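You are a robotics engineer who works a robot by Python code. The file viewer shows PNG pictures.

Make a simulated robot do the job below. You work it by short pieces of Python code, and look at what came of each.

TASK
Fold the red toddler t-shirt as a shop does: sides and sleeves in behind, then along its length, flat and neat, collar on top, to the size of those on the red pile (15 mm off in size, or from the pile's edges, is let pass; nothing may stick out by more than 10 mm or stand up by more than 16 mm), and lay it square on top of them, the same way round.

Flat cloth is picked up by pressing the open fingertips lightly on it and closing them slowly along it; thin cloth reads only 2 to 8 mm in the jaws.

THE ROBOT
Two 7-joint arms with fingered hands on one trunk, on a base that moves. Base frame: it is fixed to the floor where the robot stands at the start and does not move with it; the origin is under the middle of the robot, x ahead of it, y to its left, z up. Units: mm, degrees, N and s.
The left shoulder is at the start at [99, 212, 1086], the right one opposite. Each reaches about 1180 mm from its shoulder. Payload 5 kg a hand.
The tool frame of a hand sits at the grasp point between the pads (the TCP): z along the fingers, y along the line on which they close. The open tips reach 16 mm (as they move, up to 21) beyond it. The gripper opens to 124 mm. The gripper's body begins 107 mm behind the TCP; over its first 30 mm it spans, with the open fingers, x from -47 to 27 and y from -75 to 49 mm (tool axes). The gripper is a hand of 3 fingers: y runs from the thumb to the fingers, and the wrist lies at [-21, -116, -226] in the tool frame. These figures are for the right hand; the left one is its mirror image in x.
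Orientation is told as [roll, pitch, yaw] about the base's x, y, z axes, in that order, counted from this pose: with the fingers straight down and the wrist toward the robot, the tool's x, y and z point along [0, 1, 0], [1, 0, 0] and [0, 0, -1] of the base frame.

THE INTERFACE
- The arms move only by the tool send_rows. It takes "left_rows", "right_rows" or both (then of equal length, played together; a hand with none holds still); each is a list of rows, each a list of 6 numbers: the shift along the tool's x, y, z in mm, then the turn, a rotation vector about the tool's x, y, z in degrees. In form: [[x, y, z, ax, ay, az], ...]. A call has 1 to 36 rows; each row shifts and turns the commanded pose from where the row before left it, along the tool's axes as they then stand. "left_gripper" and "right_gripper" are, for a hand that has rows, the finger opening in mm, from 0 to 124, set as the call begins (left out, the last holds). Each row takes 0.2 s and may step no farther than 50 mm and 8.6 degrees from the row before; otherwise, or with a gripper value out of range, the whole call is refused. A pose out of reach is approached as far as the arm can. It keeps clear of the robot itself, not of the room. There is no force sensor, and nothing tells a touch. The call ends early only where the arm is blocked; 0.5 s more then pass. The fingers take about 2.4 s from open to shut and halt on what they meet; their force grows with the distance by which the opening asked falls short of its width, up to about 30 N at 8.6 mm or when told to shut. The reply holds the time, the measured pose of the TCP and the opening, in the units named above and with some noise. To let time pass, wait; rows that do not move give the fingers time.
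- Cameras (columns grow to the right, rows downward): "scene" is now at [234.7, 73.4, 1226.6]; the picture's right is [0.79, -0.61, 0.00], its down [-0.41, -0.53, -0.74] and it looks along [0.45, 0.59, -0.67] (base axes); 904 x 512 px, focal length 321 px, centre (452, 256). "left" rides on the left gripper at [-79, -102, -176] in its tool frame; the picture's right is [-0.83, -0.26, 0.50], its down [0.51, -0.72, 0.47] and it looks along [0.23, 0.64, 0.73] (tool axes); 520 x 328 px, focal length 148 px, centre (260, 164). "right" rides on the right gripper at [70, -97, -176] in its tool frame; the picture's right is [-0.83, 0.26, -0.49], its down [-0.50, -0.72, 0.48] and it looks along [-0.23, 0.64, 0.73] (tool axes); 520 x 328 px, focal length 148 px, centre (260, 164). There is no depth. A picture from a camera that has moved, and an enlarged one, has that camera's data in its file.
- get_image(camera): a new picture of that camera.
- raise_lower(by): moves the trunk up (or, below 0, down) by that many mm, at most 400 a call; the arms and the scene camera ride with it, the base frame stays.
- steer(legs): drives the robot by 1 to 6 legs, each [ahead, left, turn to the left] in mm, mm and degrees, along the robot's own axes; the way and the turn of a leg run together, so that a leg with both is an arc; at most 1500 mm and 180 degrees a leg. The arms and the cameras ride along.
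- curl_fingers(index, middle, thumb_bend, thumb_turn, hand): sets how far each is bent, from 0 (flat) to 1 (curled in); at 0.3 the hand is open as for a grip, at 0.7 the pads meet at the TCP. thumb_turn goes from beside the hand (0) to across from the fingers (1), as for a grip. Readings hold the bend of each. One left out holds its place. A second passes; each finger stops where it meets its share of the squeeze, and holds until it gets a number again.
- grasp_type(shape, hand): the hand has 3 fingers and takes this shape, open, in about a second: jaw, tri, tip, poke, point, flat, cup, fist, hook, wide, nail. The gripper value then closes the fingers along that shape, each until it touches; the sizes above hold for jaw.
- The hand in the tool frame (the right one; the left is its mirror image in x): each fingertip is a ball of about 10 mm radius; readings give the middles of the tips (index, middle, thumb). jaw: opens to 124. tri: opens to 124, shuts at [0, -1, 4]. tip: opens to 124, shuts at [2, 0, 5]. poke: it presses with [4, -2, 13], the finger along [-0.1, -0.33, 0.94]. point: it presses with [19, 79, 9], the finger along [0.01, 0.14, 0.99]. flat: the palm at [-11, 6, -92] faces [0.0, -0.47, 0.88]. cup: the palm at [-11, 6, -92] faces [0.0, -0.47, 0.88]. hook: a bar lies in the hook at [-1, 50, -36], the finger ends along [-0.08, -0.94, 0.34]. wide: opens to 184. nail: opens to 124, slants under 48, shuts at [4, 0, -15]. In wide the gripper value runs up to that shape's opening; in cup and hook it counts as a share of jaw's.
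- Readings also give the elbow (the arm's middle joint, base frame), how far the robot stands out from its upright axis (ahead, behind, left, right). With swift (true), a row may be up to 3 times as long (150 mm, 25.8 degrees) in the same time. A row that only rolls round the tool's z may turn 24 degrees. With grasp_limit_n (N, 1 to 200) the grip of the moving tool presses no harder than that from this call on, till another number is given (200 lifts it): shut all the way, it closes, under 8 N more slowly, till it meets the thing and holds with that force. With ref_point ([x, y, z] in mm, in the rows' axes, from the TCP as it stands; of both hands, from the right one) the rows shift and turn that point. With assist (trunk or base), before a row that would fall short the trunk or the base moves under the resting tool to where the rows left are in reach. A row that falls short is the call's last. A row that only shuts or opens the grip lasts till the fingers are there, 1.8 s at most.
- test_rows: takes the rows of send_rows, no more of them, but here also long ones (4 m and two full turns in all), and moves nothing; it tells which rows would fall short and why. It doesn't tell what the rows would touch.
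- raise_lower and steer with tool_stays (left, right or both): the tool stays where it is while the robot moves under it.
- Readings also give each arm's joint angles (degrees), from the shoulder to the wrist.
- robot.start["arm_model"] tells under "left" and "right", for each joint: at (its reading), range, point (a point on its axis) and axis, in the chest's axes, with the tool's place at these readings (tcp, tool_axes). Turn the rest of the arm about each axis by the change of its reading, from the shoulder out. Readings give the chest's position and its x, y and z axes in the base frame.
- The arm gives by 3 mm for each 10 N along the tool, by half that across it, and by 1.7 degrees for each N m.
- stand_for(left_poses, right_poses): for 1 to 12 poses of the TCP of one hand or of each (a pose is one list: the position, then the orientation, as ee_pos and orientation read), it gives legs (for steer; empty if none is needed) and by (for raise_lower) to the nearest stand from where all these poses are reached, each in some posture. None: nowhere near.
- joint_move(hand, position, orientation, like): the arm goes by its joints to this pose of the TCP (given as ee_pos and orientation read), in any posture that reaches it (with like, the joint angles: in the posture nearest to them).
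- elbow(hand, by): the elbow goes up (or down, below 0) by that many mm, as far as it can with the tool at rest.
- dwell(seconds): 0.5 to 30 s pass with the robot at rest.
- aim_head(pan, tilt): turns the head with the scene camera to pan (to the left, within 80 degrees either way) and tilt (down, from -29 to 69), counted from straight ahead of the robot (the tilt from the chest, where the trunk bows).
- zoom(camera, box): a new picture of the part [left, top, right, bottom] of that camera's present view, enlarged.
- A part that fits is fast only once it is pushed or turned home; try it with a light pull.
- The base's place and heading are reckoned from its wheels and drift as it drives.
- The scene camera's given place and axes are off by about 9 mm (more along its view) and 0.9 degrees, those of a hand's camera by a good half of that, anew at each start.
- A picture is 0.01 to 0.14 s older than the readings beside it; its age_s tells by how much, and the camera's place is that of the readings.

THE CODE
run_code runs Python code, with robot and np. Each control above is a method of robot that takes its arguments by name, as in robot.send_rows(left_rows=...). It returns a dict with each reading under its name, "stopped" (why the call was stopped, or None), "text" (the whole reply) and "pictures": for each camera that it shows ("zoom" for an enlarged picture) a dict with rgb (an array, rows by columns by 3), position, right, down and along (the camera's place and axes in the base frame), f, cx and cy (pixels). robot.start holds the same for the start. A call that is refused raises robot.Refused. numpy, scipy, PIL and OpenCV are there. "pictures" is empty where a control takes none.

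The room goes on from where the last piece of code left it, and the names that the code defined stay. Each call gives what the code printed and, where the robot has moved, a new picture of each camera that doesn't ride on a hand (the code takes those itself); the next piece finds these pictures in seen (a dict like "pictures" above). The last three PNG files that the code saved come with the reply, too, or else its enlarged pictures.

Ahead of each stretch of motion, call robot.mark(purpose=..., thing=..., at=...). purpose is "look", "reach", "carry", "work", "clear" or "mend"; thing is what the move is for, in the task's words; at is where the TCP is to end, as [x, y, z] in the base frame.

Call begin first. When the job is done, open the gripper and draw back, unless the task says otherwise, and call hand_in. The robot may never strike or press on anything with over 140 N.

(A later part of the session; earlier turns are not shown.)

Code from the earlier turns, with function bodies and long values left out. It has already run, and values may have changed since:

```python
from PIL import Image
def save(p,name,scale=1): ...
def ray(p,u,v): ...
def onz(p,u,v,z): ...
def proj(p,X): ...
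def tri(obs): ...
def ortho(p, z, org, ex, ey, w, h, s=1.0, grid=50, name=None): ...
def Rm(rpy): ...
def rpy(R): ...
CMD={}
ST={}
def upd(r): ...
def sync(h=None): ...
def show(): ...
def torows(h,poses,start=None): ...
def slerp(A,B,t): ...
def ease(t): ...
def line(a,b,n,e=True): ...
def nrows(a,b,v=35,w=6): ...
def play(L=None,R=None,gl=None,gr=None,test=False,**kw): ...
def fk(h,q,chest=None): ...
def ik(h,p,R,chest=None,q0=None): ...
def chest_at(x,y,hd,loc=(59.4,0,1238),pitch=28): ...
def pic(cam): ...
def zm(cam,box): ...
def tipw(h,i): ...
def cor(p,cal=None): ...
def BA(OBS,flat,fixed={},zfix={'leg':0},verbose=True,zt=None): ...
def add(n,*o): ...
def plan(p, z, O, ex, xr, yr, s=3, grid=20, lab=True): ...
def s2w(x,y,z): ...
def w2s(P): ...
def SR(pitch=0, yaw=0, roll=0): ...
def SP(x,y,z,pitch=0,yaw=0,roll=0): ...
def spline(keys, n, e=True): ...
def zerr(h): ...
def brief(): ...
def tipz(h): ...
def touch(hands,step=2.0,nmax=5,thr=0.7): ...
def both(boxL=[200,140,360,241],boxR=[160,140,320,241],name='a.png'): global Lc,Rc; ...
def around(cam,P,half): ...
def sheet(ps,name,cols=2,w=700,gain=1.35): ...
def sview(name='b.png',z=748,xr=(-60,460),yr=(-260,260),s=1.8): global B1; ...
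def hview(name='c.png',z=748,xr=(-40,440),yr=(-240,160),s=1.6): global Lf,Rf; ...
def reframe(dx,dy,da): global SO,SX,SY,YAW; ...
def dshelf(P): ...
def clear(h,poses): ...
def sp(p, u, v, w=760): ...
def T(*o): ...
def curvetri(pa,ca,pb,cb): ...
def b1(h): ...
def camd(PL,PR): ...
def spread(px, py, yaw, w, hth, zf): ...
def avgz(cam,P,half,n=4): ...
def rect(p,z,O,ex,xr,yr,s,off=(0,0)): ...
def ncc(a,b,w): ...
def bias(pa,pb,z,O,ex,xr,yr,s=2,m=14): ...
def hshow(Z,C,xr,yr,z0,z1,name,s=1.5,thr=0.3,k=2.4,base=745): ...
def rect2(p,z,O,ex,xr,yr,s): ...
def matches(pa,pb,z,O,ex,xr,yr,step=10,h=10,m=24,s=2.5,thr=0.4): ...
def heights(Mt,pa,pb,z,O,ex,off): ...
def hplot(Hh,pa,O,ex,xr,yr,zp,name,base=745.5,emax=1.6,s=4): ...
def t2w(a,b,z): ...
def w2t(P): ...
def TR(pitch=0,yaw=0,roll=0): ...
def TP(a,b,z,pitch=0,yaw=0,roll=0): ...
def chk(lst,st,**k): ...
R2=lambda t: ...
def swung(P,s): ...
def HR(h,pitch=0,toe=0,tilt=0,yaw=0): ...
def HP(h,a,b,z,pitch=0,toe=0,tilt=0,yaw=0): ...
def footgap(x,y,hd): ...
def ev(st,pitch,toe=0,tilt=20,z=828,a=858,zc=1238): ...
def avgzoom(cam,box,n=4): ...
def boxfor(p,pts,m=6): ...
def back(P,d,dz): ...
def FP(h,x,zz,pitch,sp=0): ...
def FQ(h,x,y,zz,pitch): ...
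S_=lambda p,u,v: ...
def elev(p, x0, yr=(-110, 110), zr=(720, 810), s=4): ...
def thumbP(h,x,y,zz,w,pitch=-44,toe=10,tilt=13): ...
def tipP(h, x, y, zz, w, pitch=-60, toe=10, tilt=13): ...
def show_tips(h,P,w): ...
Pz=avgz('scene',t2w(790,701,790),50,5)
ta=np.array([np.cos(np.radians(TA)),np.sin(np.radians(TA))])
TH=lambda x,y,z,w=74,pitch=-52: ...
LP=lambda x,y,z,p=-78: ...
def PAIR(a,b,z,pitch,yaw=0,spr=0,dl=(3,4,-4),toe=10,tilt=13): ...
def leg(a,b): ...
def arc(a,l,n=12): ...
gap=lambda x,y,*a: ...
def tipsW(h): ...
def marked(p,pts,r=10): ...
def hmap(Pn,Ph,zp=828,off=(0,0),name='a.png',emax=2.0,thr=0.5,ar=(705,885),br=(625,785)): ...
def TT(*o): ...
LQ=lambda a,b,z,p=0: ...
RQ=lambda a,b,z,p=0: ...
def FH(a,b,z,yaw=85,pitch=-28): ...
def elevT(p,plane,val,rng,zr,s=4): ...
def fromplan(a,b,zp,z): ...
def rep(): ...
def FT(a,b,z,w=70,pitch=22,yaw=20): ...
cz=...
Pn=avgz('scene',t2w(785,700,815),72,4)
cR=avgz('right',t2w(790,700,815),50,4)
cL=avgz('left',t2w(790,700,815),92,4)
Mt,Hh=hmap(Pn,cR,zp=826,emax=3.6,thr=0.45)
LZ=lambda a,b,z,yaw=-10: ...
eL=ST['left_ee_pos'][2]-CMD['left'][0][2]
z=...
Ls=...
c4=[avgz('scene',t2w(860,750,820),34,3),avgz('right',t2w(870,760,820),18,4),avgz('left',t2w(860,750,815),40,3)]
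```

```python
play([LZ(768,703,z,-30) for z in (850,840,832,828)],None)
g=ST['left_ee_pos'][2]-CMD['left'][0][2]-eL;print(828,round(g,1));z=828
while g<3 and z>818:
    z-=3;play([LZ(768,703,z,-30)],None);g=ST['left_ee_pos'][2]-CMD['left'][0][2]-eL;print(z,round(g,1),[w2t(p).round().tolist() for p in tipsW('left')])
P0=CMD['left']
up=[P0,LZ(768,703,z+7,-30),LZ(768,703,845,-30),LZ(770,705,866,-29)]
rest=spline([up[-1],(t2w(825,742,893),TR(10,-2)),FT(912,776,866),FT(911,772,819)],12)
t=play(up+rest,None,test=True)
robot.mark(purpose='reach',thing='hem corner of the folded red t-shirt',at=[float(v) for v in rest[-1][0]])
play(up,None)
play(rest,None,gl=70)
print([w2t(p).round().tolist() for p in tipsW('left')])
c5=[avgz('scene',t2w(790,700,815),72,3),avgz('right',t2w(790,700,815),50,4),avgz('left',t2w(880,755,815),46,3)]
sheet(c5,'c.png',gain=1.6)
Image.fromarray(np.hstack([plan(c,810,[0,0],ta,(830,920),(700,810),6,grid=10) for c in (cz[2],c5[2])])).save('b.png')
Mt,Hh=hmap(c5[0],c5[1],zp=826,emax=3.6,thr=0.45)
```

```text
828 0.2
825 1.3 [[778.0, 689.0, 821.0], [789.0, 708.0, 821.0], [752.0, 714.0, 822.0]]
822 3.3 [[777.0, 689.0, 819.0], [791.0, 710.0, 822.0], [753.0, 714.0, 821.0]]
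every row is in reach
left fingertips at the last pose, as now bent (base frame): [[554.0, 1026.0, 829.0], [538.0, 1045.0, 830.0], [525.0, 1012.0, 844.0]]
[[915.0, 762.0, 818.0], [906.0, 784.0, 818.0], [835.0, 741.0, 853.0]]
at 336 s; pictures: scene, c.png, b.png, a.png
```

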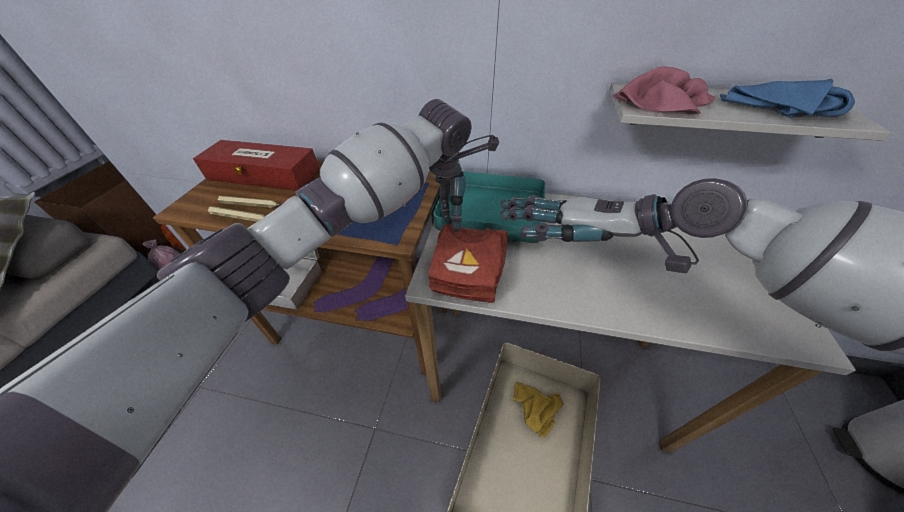

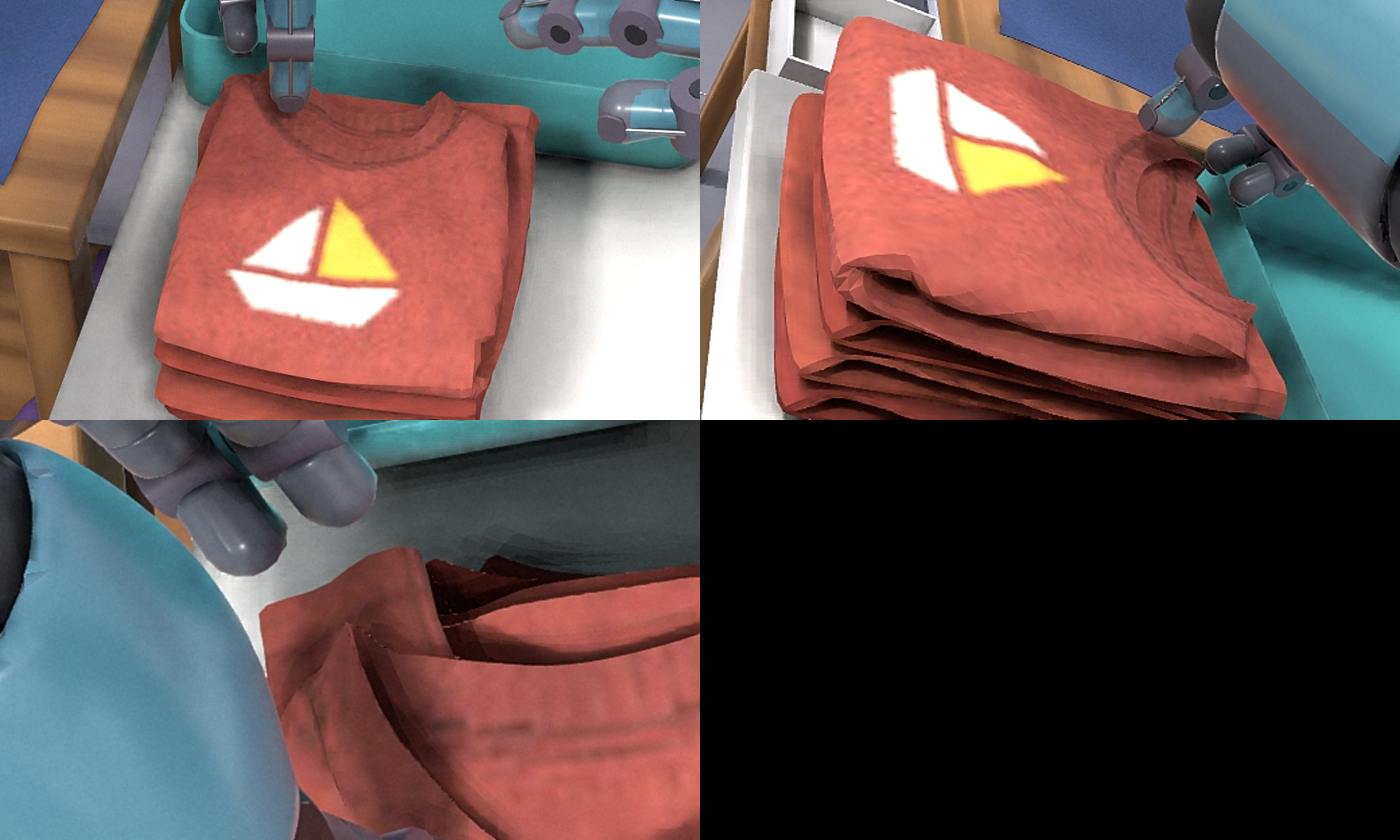

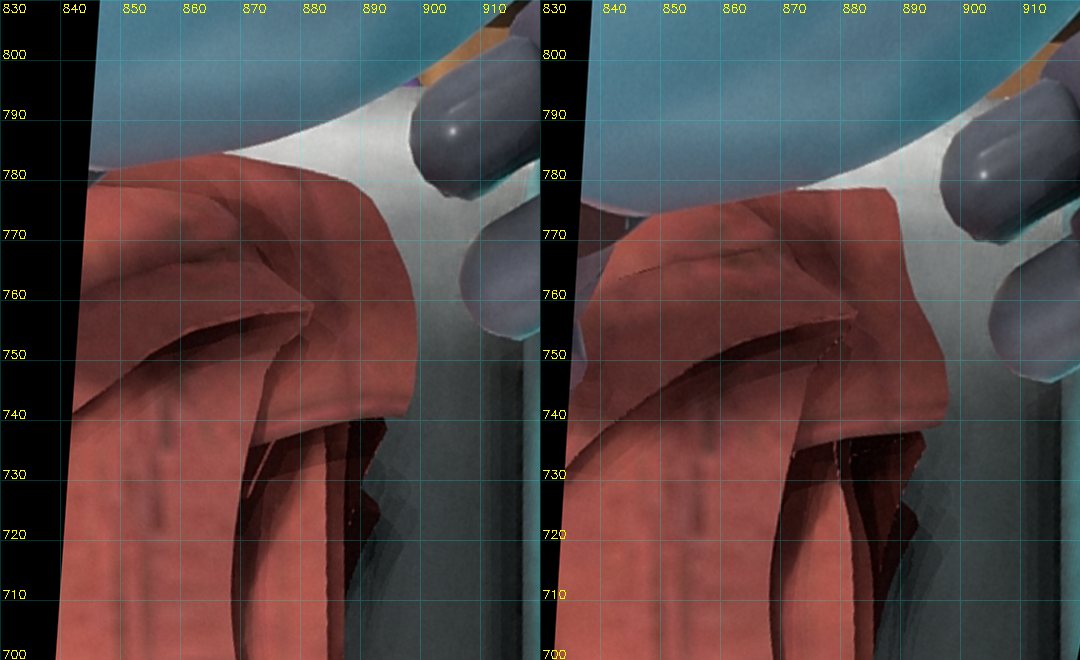

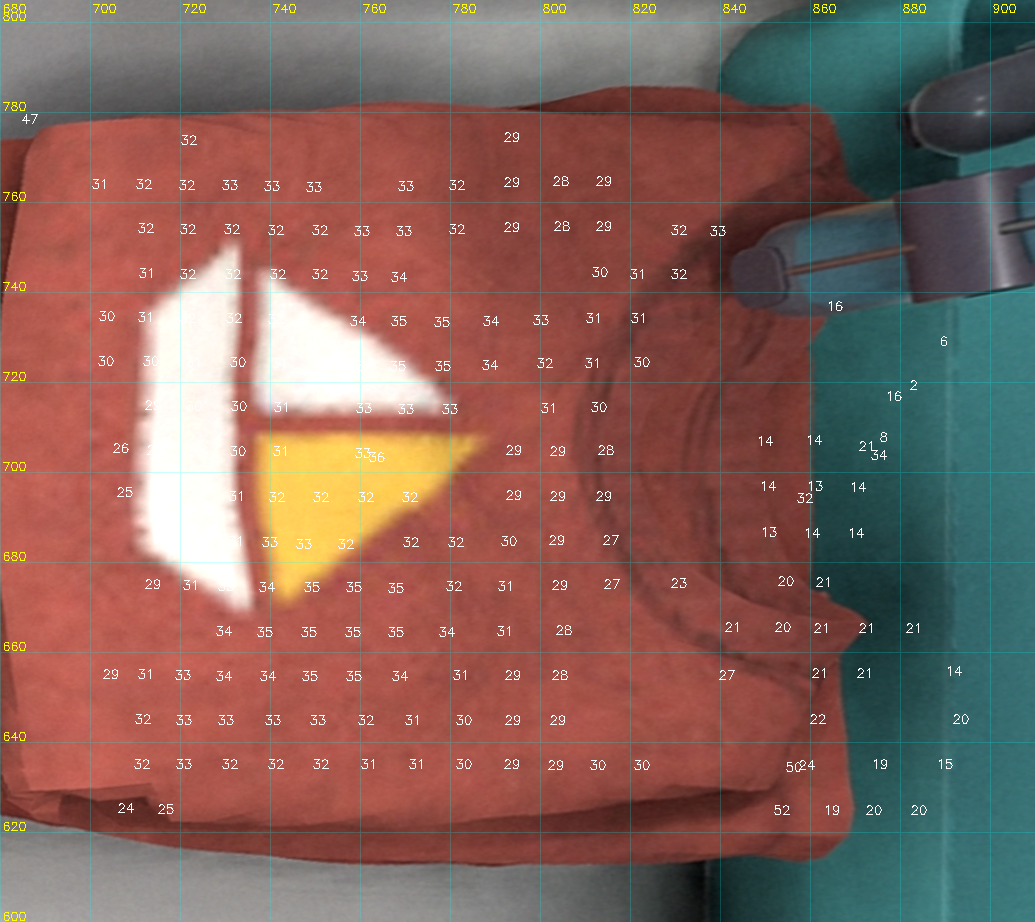

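```python
robot.mark(purpose='work',thing='hem corner of the folded red t-shirt, tuck it in',at=[float(v) for v in FT(884,760,812)[0]])
play([FT(*k) for k in [(906,764,818),(899,761,816),(892,760,814),(887,760,812.5),(883,760,812),(883,760,812),(885,760,815),(892,762,819),(901,766,822),(908,771,825)]],None)
c6=[avgz('right',t2w(870,760,820),18,4),avgz('left',t2w(880,755,815),46,3)]
sheet(c6,'c.png',gain=1.6)
Image.fromarray(np.hstack([plan(c,810,[0,0],ta,(830,920),(700,810),6,grid=10) for c in (c5[2],c6[1])])).save('b.png')
```

```text
at 338 s; pictures: scene, c.png, b.png
```

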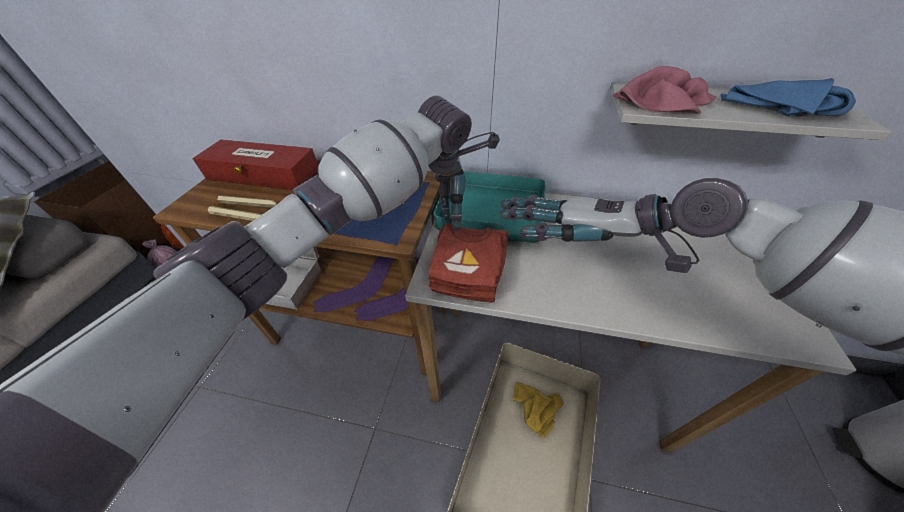

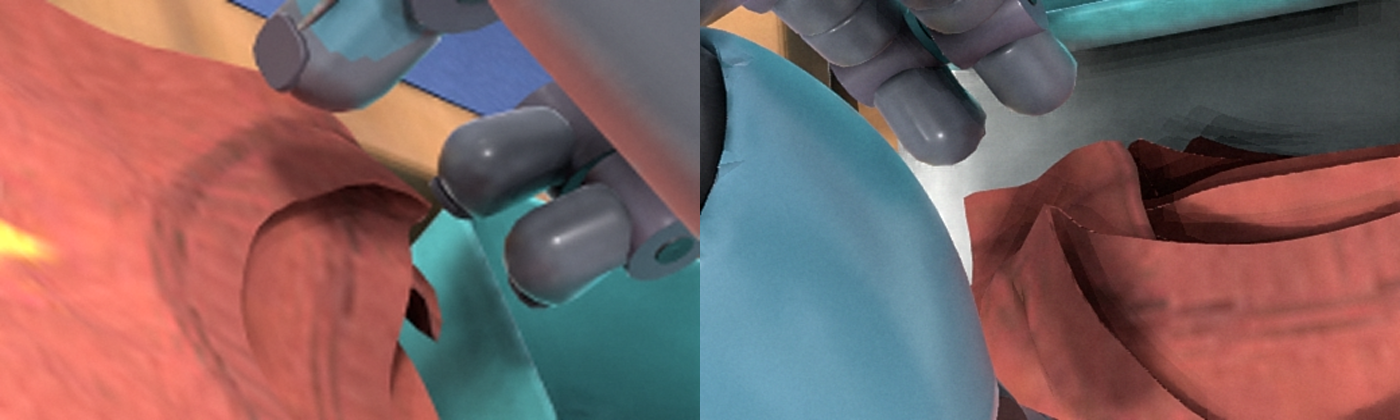

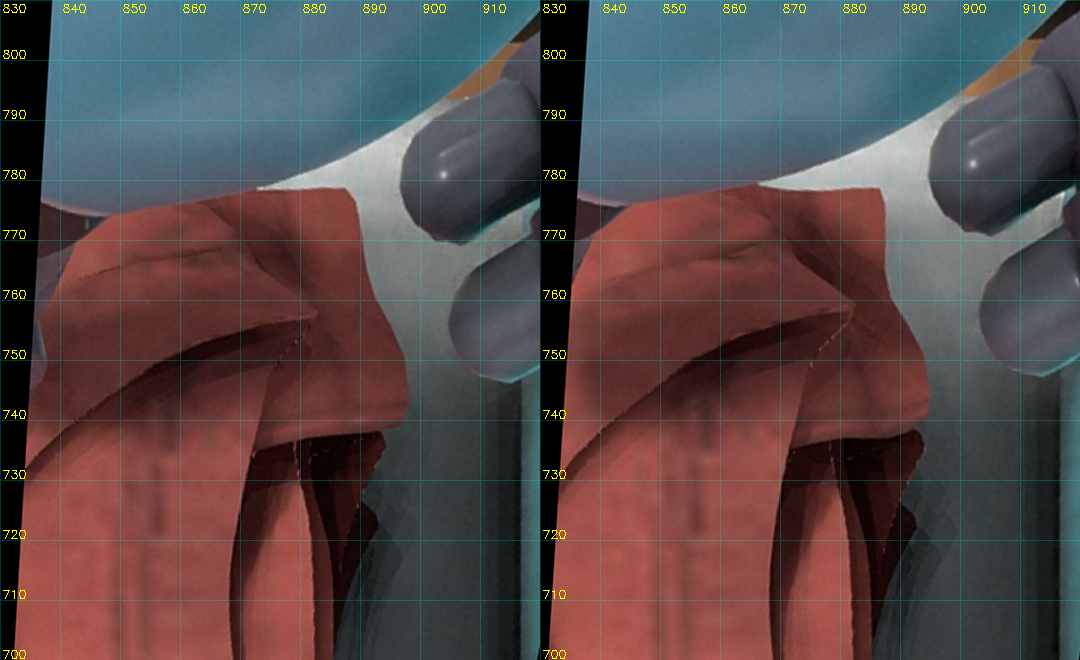

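```python
play([FT(*k) for k in [(900,762,820),(893,757,816),(886,756,813),(881,756,811.5),(878.5,756,811),(878.5,756,811),(882,757,814),(890,760,818),(900,766,822),(906,774,832)]],None)
c7=[avgz('right',t2w(870,760,820),18,4),avgz('left',t2w(880,755,815),46,3)]
sheet(c7,'c.png',gain=1.6)
Image.fromarray(np.hstack([plan(c,810,[0,0],ta,(830,920),(700,810),6,grid=10) for c in (c6[1],c7[1])])).save('b.png')
```

```text
at 340 s; pictures: scene, c.png, b.png
```

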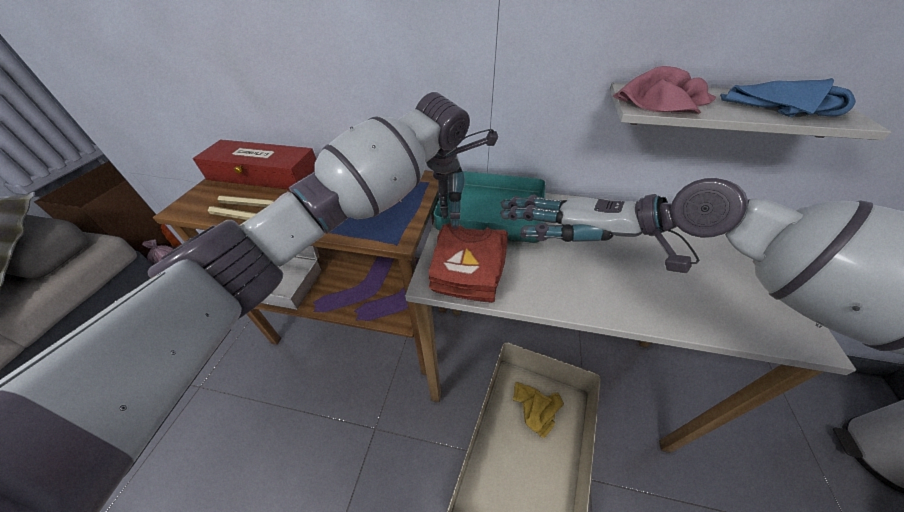

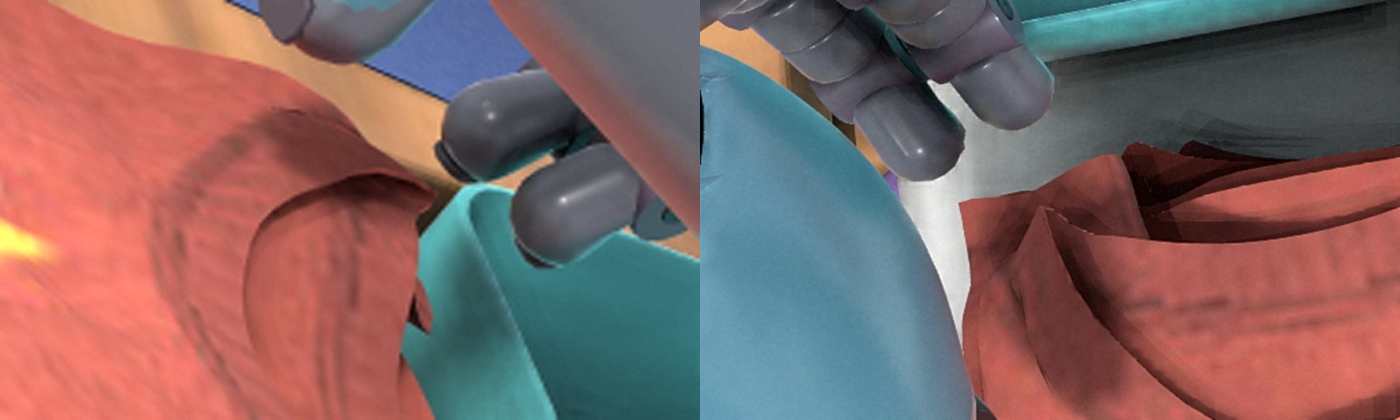

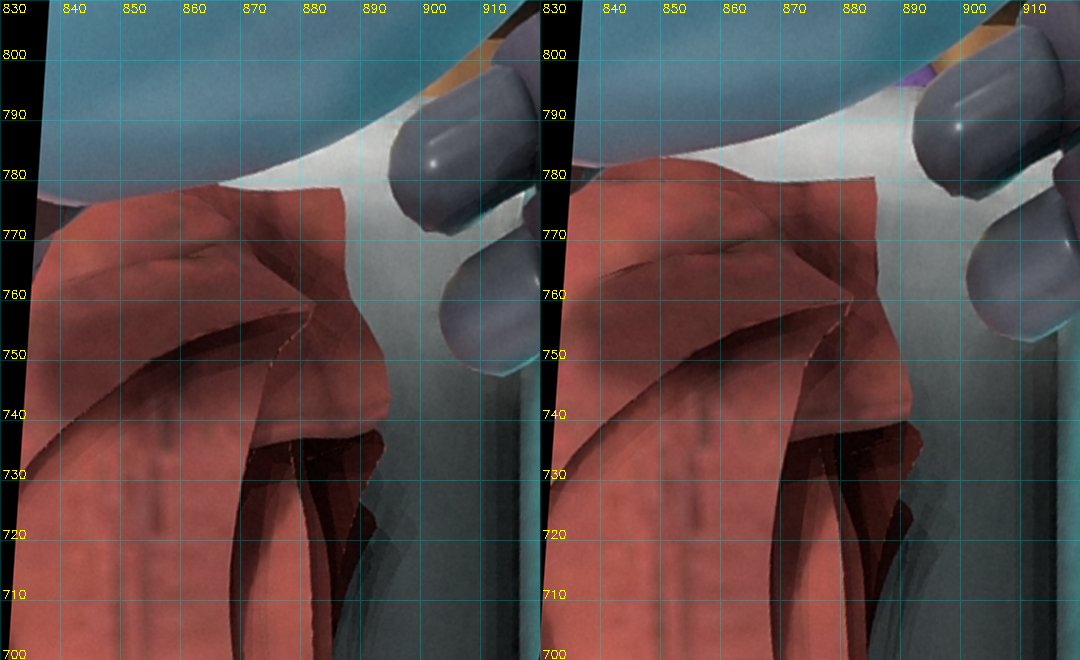

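```python
robot.mark(purpose='clear',thing='folded red toddler t-shirt',at=[float(v) for v in t2w(640,860,980)])
play(spline([CMD['left'],FT(900,795,875),FT(850,840,925)],7),None)
Pn=avgz('scene',t2w(785,700,815),72,5)
cR=avgz('right',t2w(790,700,815),50,5);cL=avgz('left',t2w(780,700,815),100,4)
sheet([Pn,cL,cR],'c.png',gain=1.5)
Image.fromarray(np.hstack([plan(Pn,812,[0,0],ta,(670,920),(590,820),2.8),plan(cL,812,[0,0],ta,(670,920),(590,820),2.8)])).save('b.png')
Mt,Hh=hmap(Pn,cR,zp=826,emax=3.6,thr=0.45)
ok=Hh[(Hh[:,3]<3.6)&(Hh[:,0]<865)&(Hh[:,4]>0.55)];print(np.percentile(ok[:,2],[5,50,95,99]))
```

```text
[823.72 831.46 835.1  844.17]
at 342 s; pictures: scene, c.png, b.png, a.png
```

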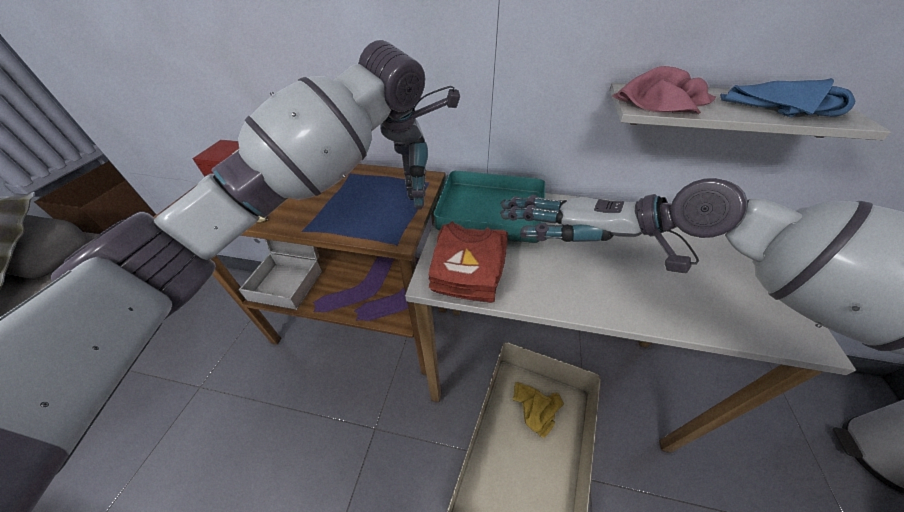

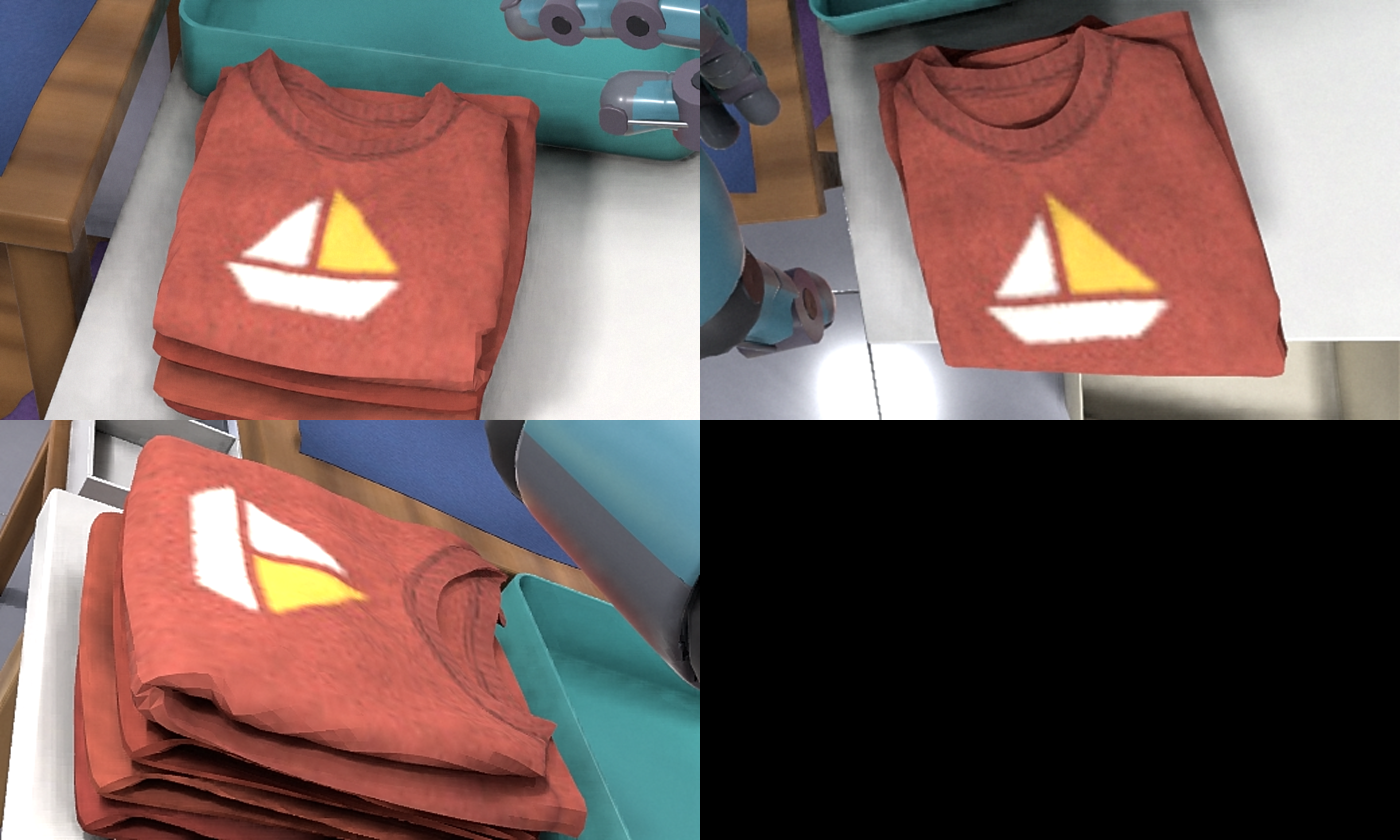

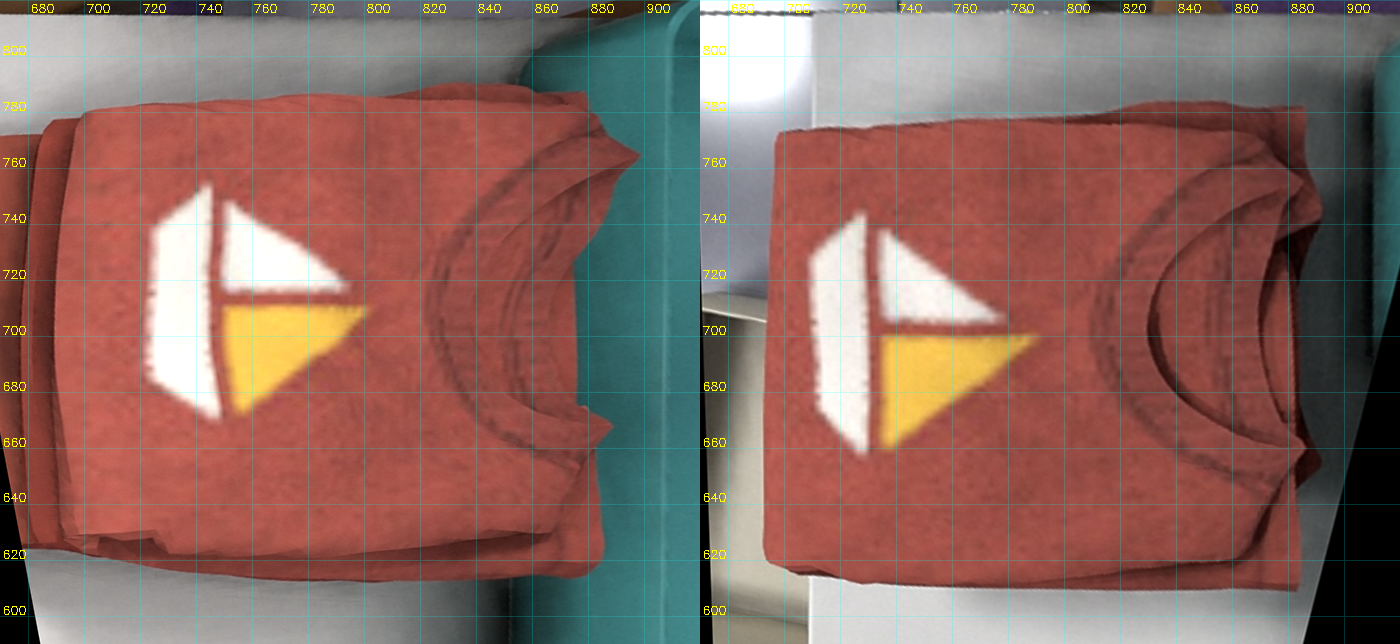

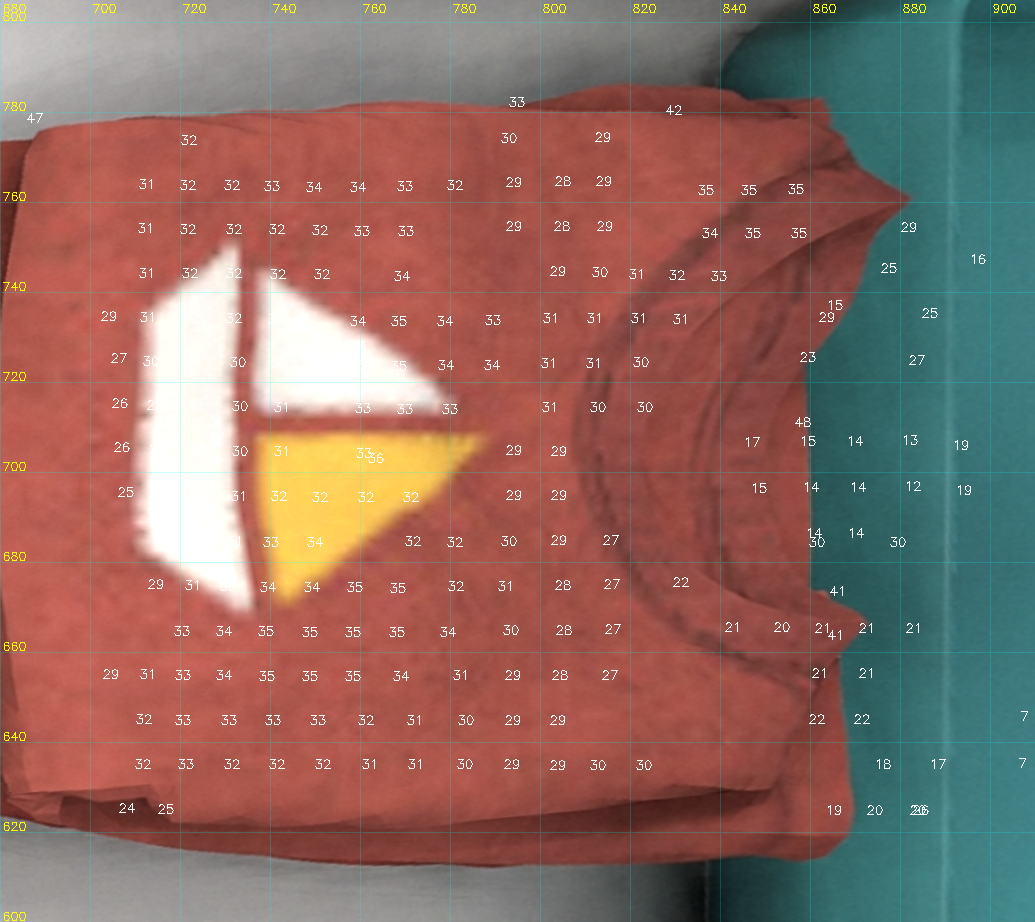

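```python
z1=avgz('right',t2w(830,622,800),27,5)
im=np.clip(z1['rgb']*1.8,0,255).astype(np.uint8);Image.fromarray(im).resize((1300,820),Image.BICUBIC).save('c.png')
Image.fromarray(np.vstack([plan(z1,z,[0,0],ta,(700,920),(590,650),5,grid=10) for z in (795,803)])).save('a.png')
Image.fromarray(np.vstack([plan(Pz,z,[0,0],ta,(700,920),(590,650),5,grid=10) for z in (792,800)])).save('b.png')
print(w2t(cor(z1)['position']),w2t(cor(Pz)['position']))
```

```text
[ 594.46  395.   1043.71] [ 265.9   119.55 1365.54]
at 342 s; pictures: c.png, a.png, b.png
```

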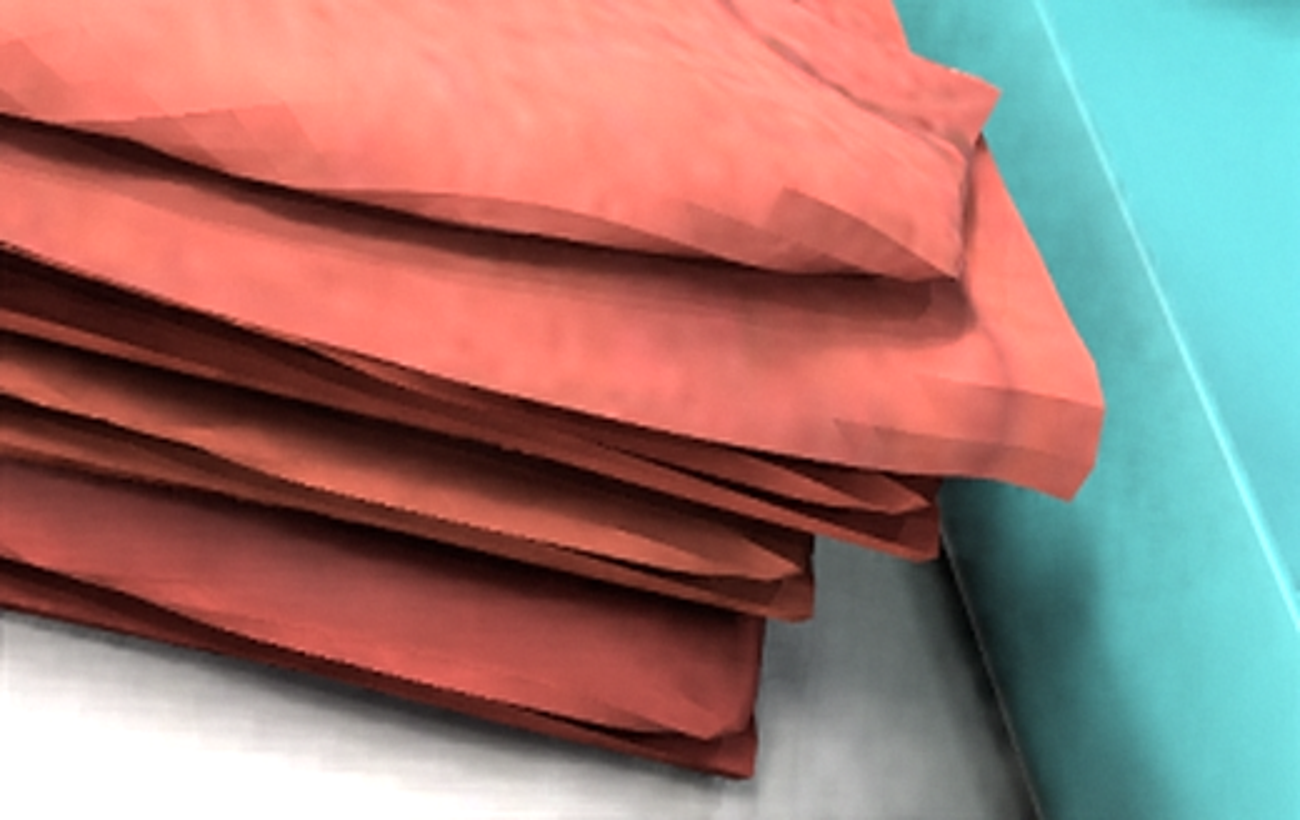

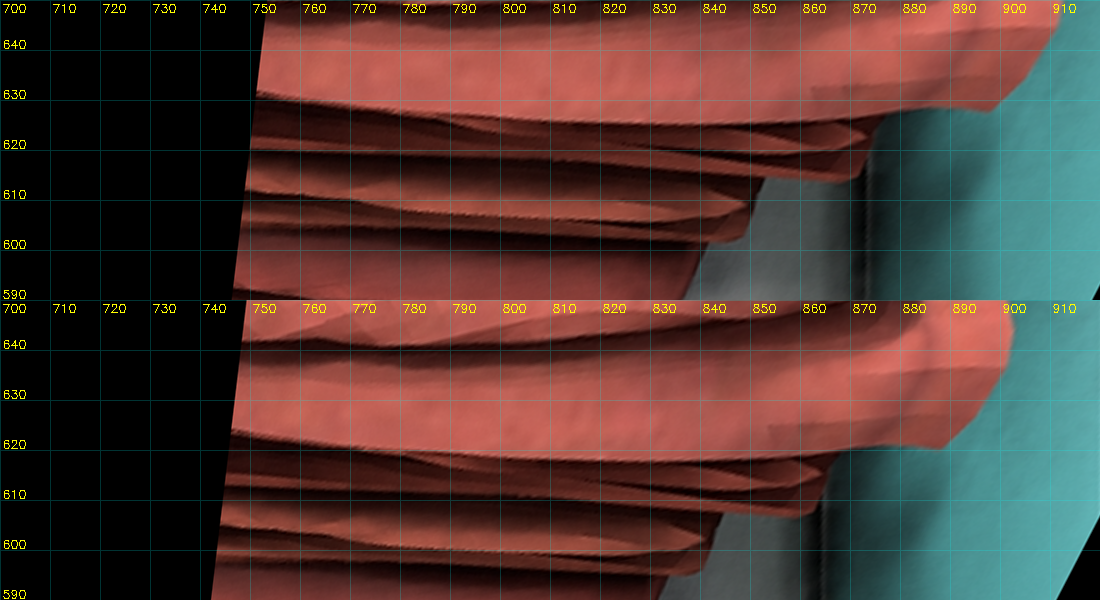

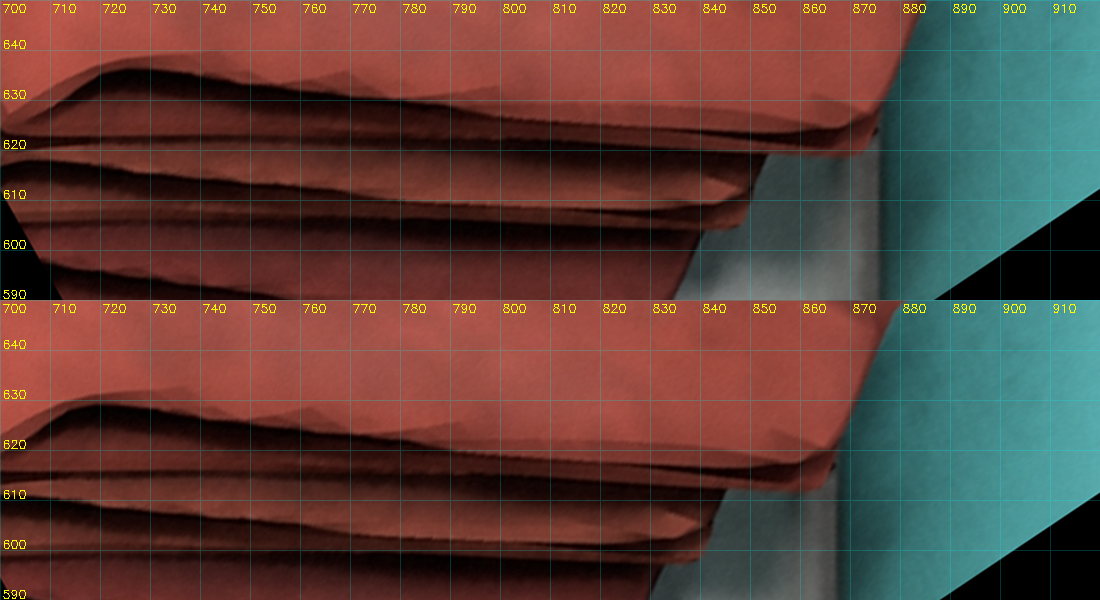

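```python
Lh=(t2w(640,870,985),TR(-15,-10));Rh=FH(600,390,1030,50,-15)
Ls=spline([CMD['left'],Lh],10);Rs=spline([CMD['right'],Rh],10)
t=play(Ls,Rs,test=True)
if 'every row' in t['text']:
    robot.mark(purpose='clear',thing='folded red toddler t-shirt',at=[float(v) for v in Lh[0]])
    play(Ls,Rs,gl=100)
    Pf=avgz('scene',t2w(785,700,815),72,4)
    Image.fromarray(np.hstack([plan(c,812,[0,0],ta,(670,920),(590,820),2.8) for c in (Pn,Pf)])).save('b.png')
    print(ST['left_width'],ST['right_width'],ST['right_shape'],[[w2t(p).round().tolist() for p in tipsW(h)] for h in ('left','right')])
    q=cor(pic('scene'));print('basket',[onz(q,u,v,157)[:2].round().tolist() for u,v in [(507,344),(602,376)]])
```

```text
every row is in reach
left fingertips at the last pose, as now bent (base frame): [[322.0, 1044.0, 993.0], [317.0, 1068.0, 993.0], [234.0, 1034.0, 970.0]]
right fingertips at the last pose, as now bent (base frame): [[430.0, 709.0, 1000.0], [463.0, 712.0, 996.0], [379.0, 668.0, 1013.0]]
103.0 118.9 flat [[[695.0, 852.0, 995.0], [700.0, 876.0, 996.0], [582.0, 881.0, 965.0]], [[659.0, 504.0, 1000.0], [692.0, 492.0, 996.0], [597.0, 482.0, 1013.0]]]
basket [[665.0, 856.0], [739.0, 491.0]]
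at 345 s; pictures: scene, b.png
```

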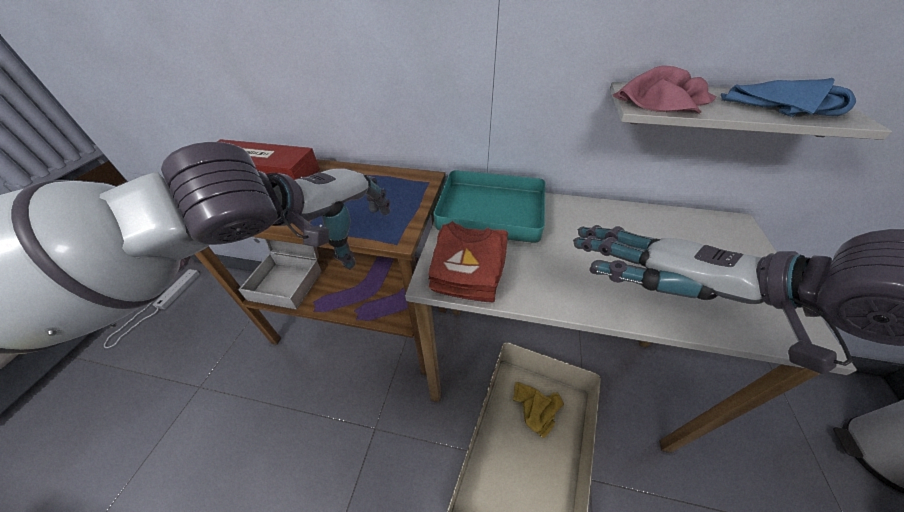

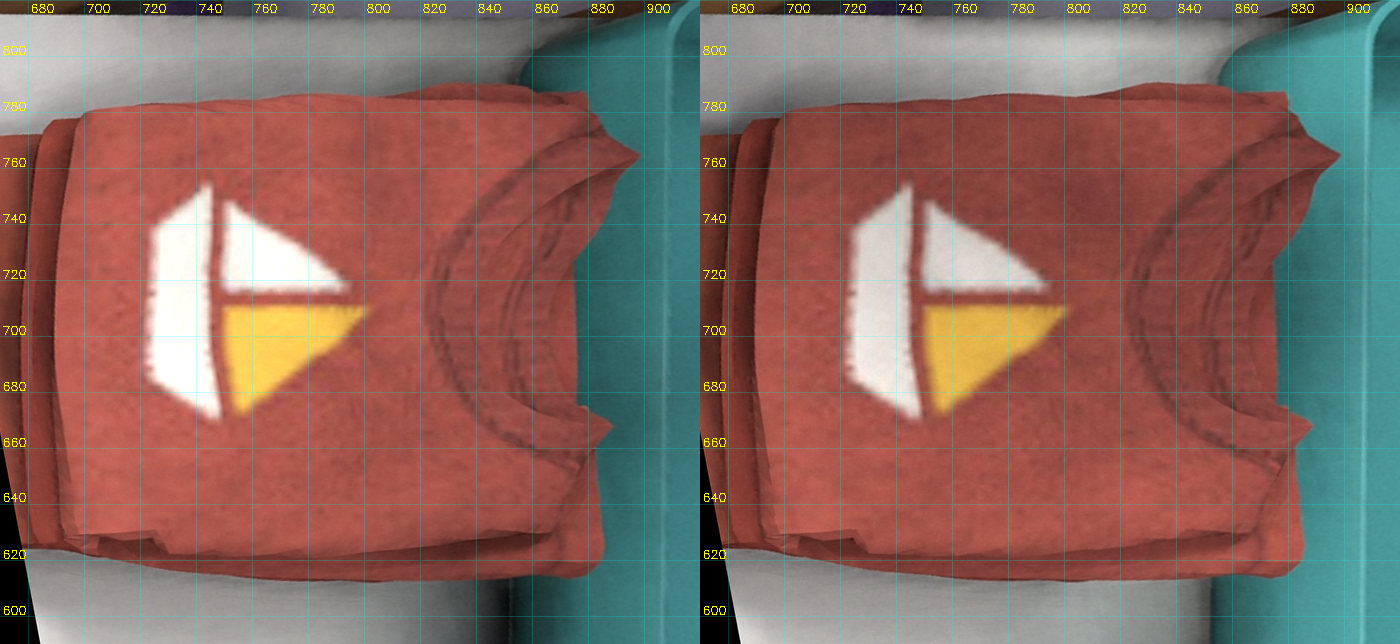

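Request:
hand_in()

```text
Handed in.
```

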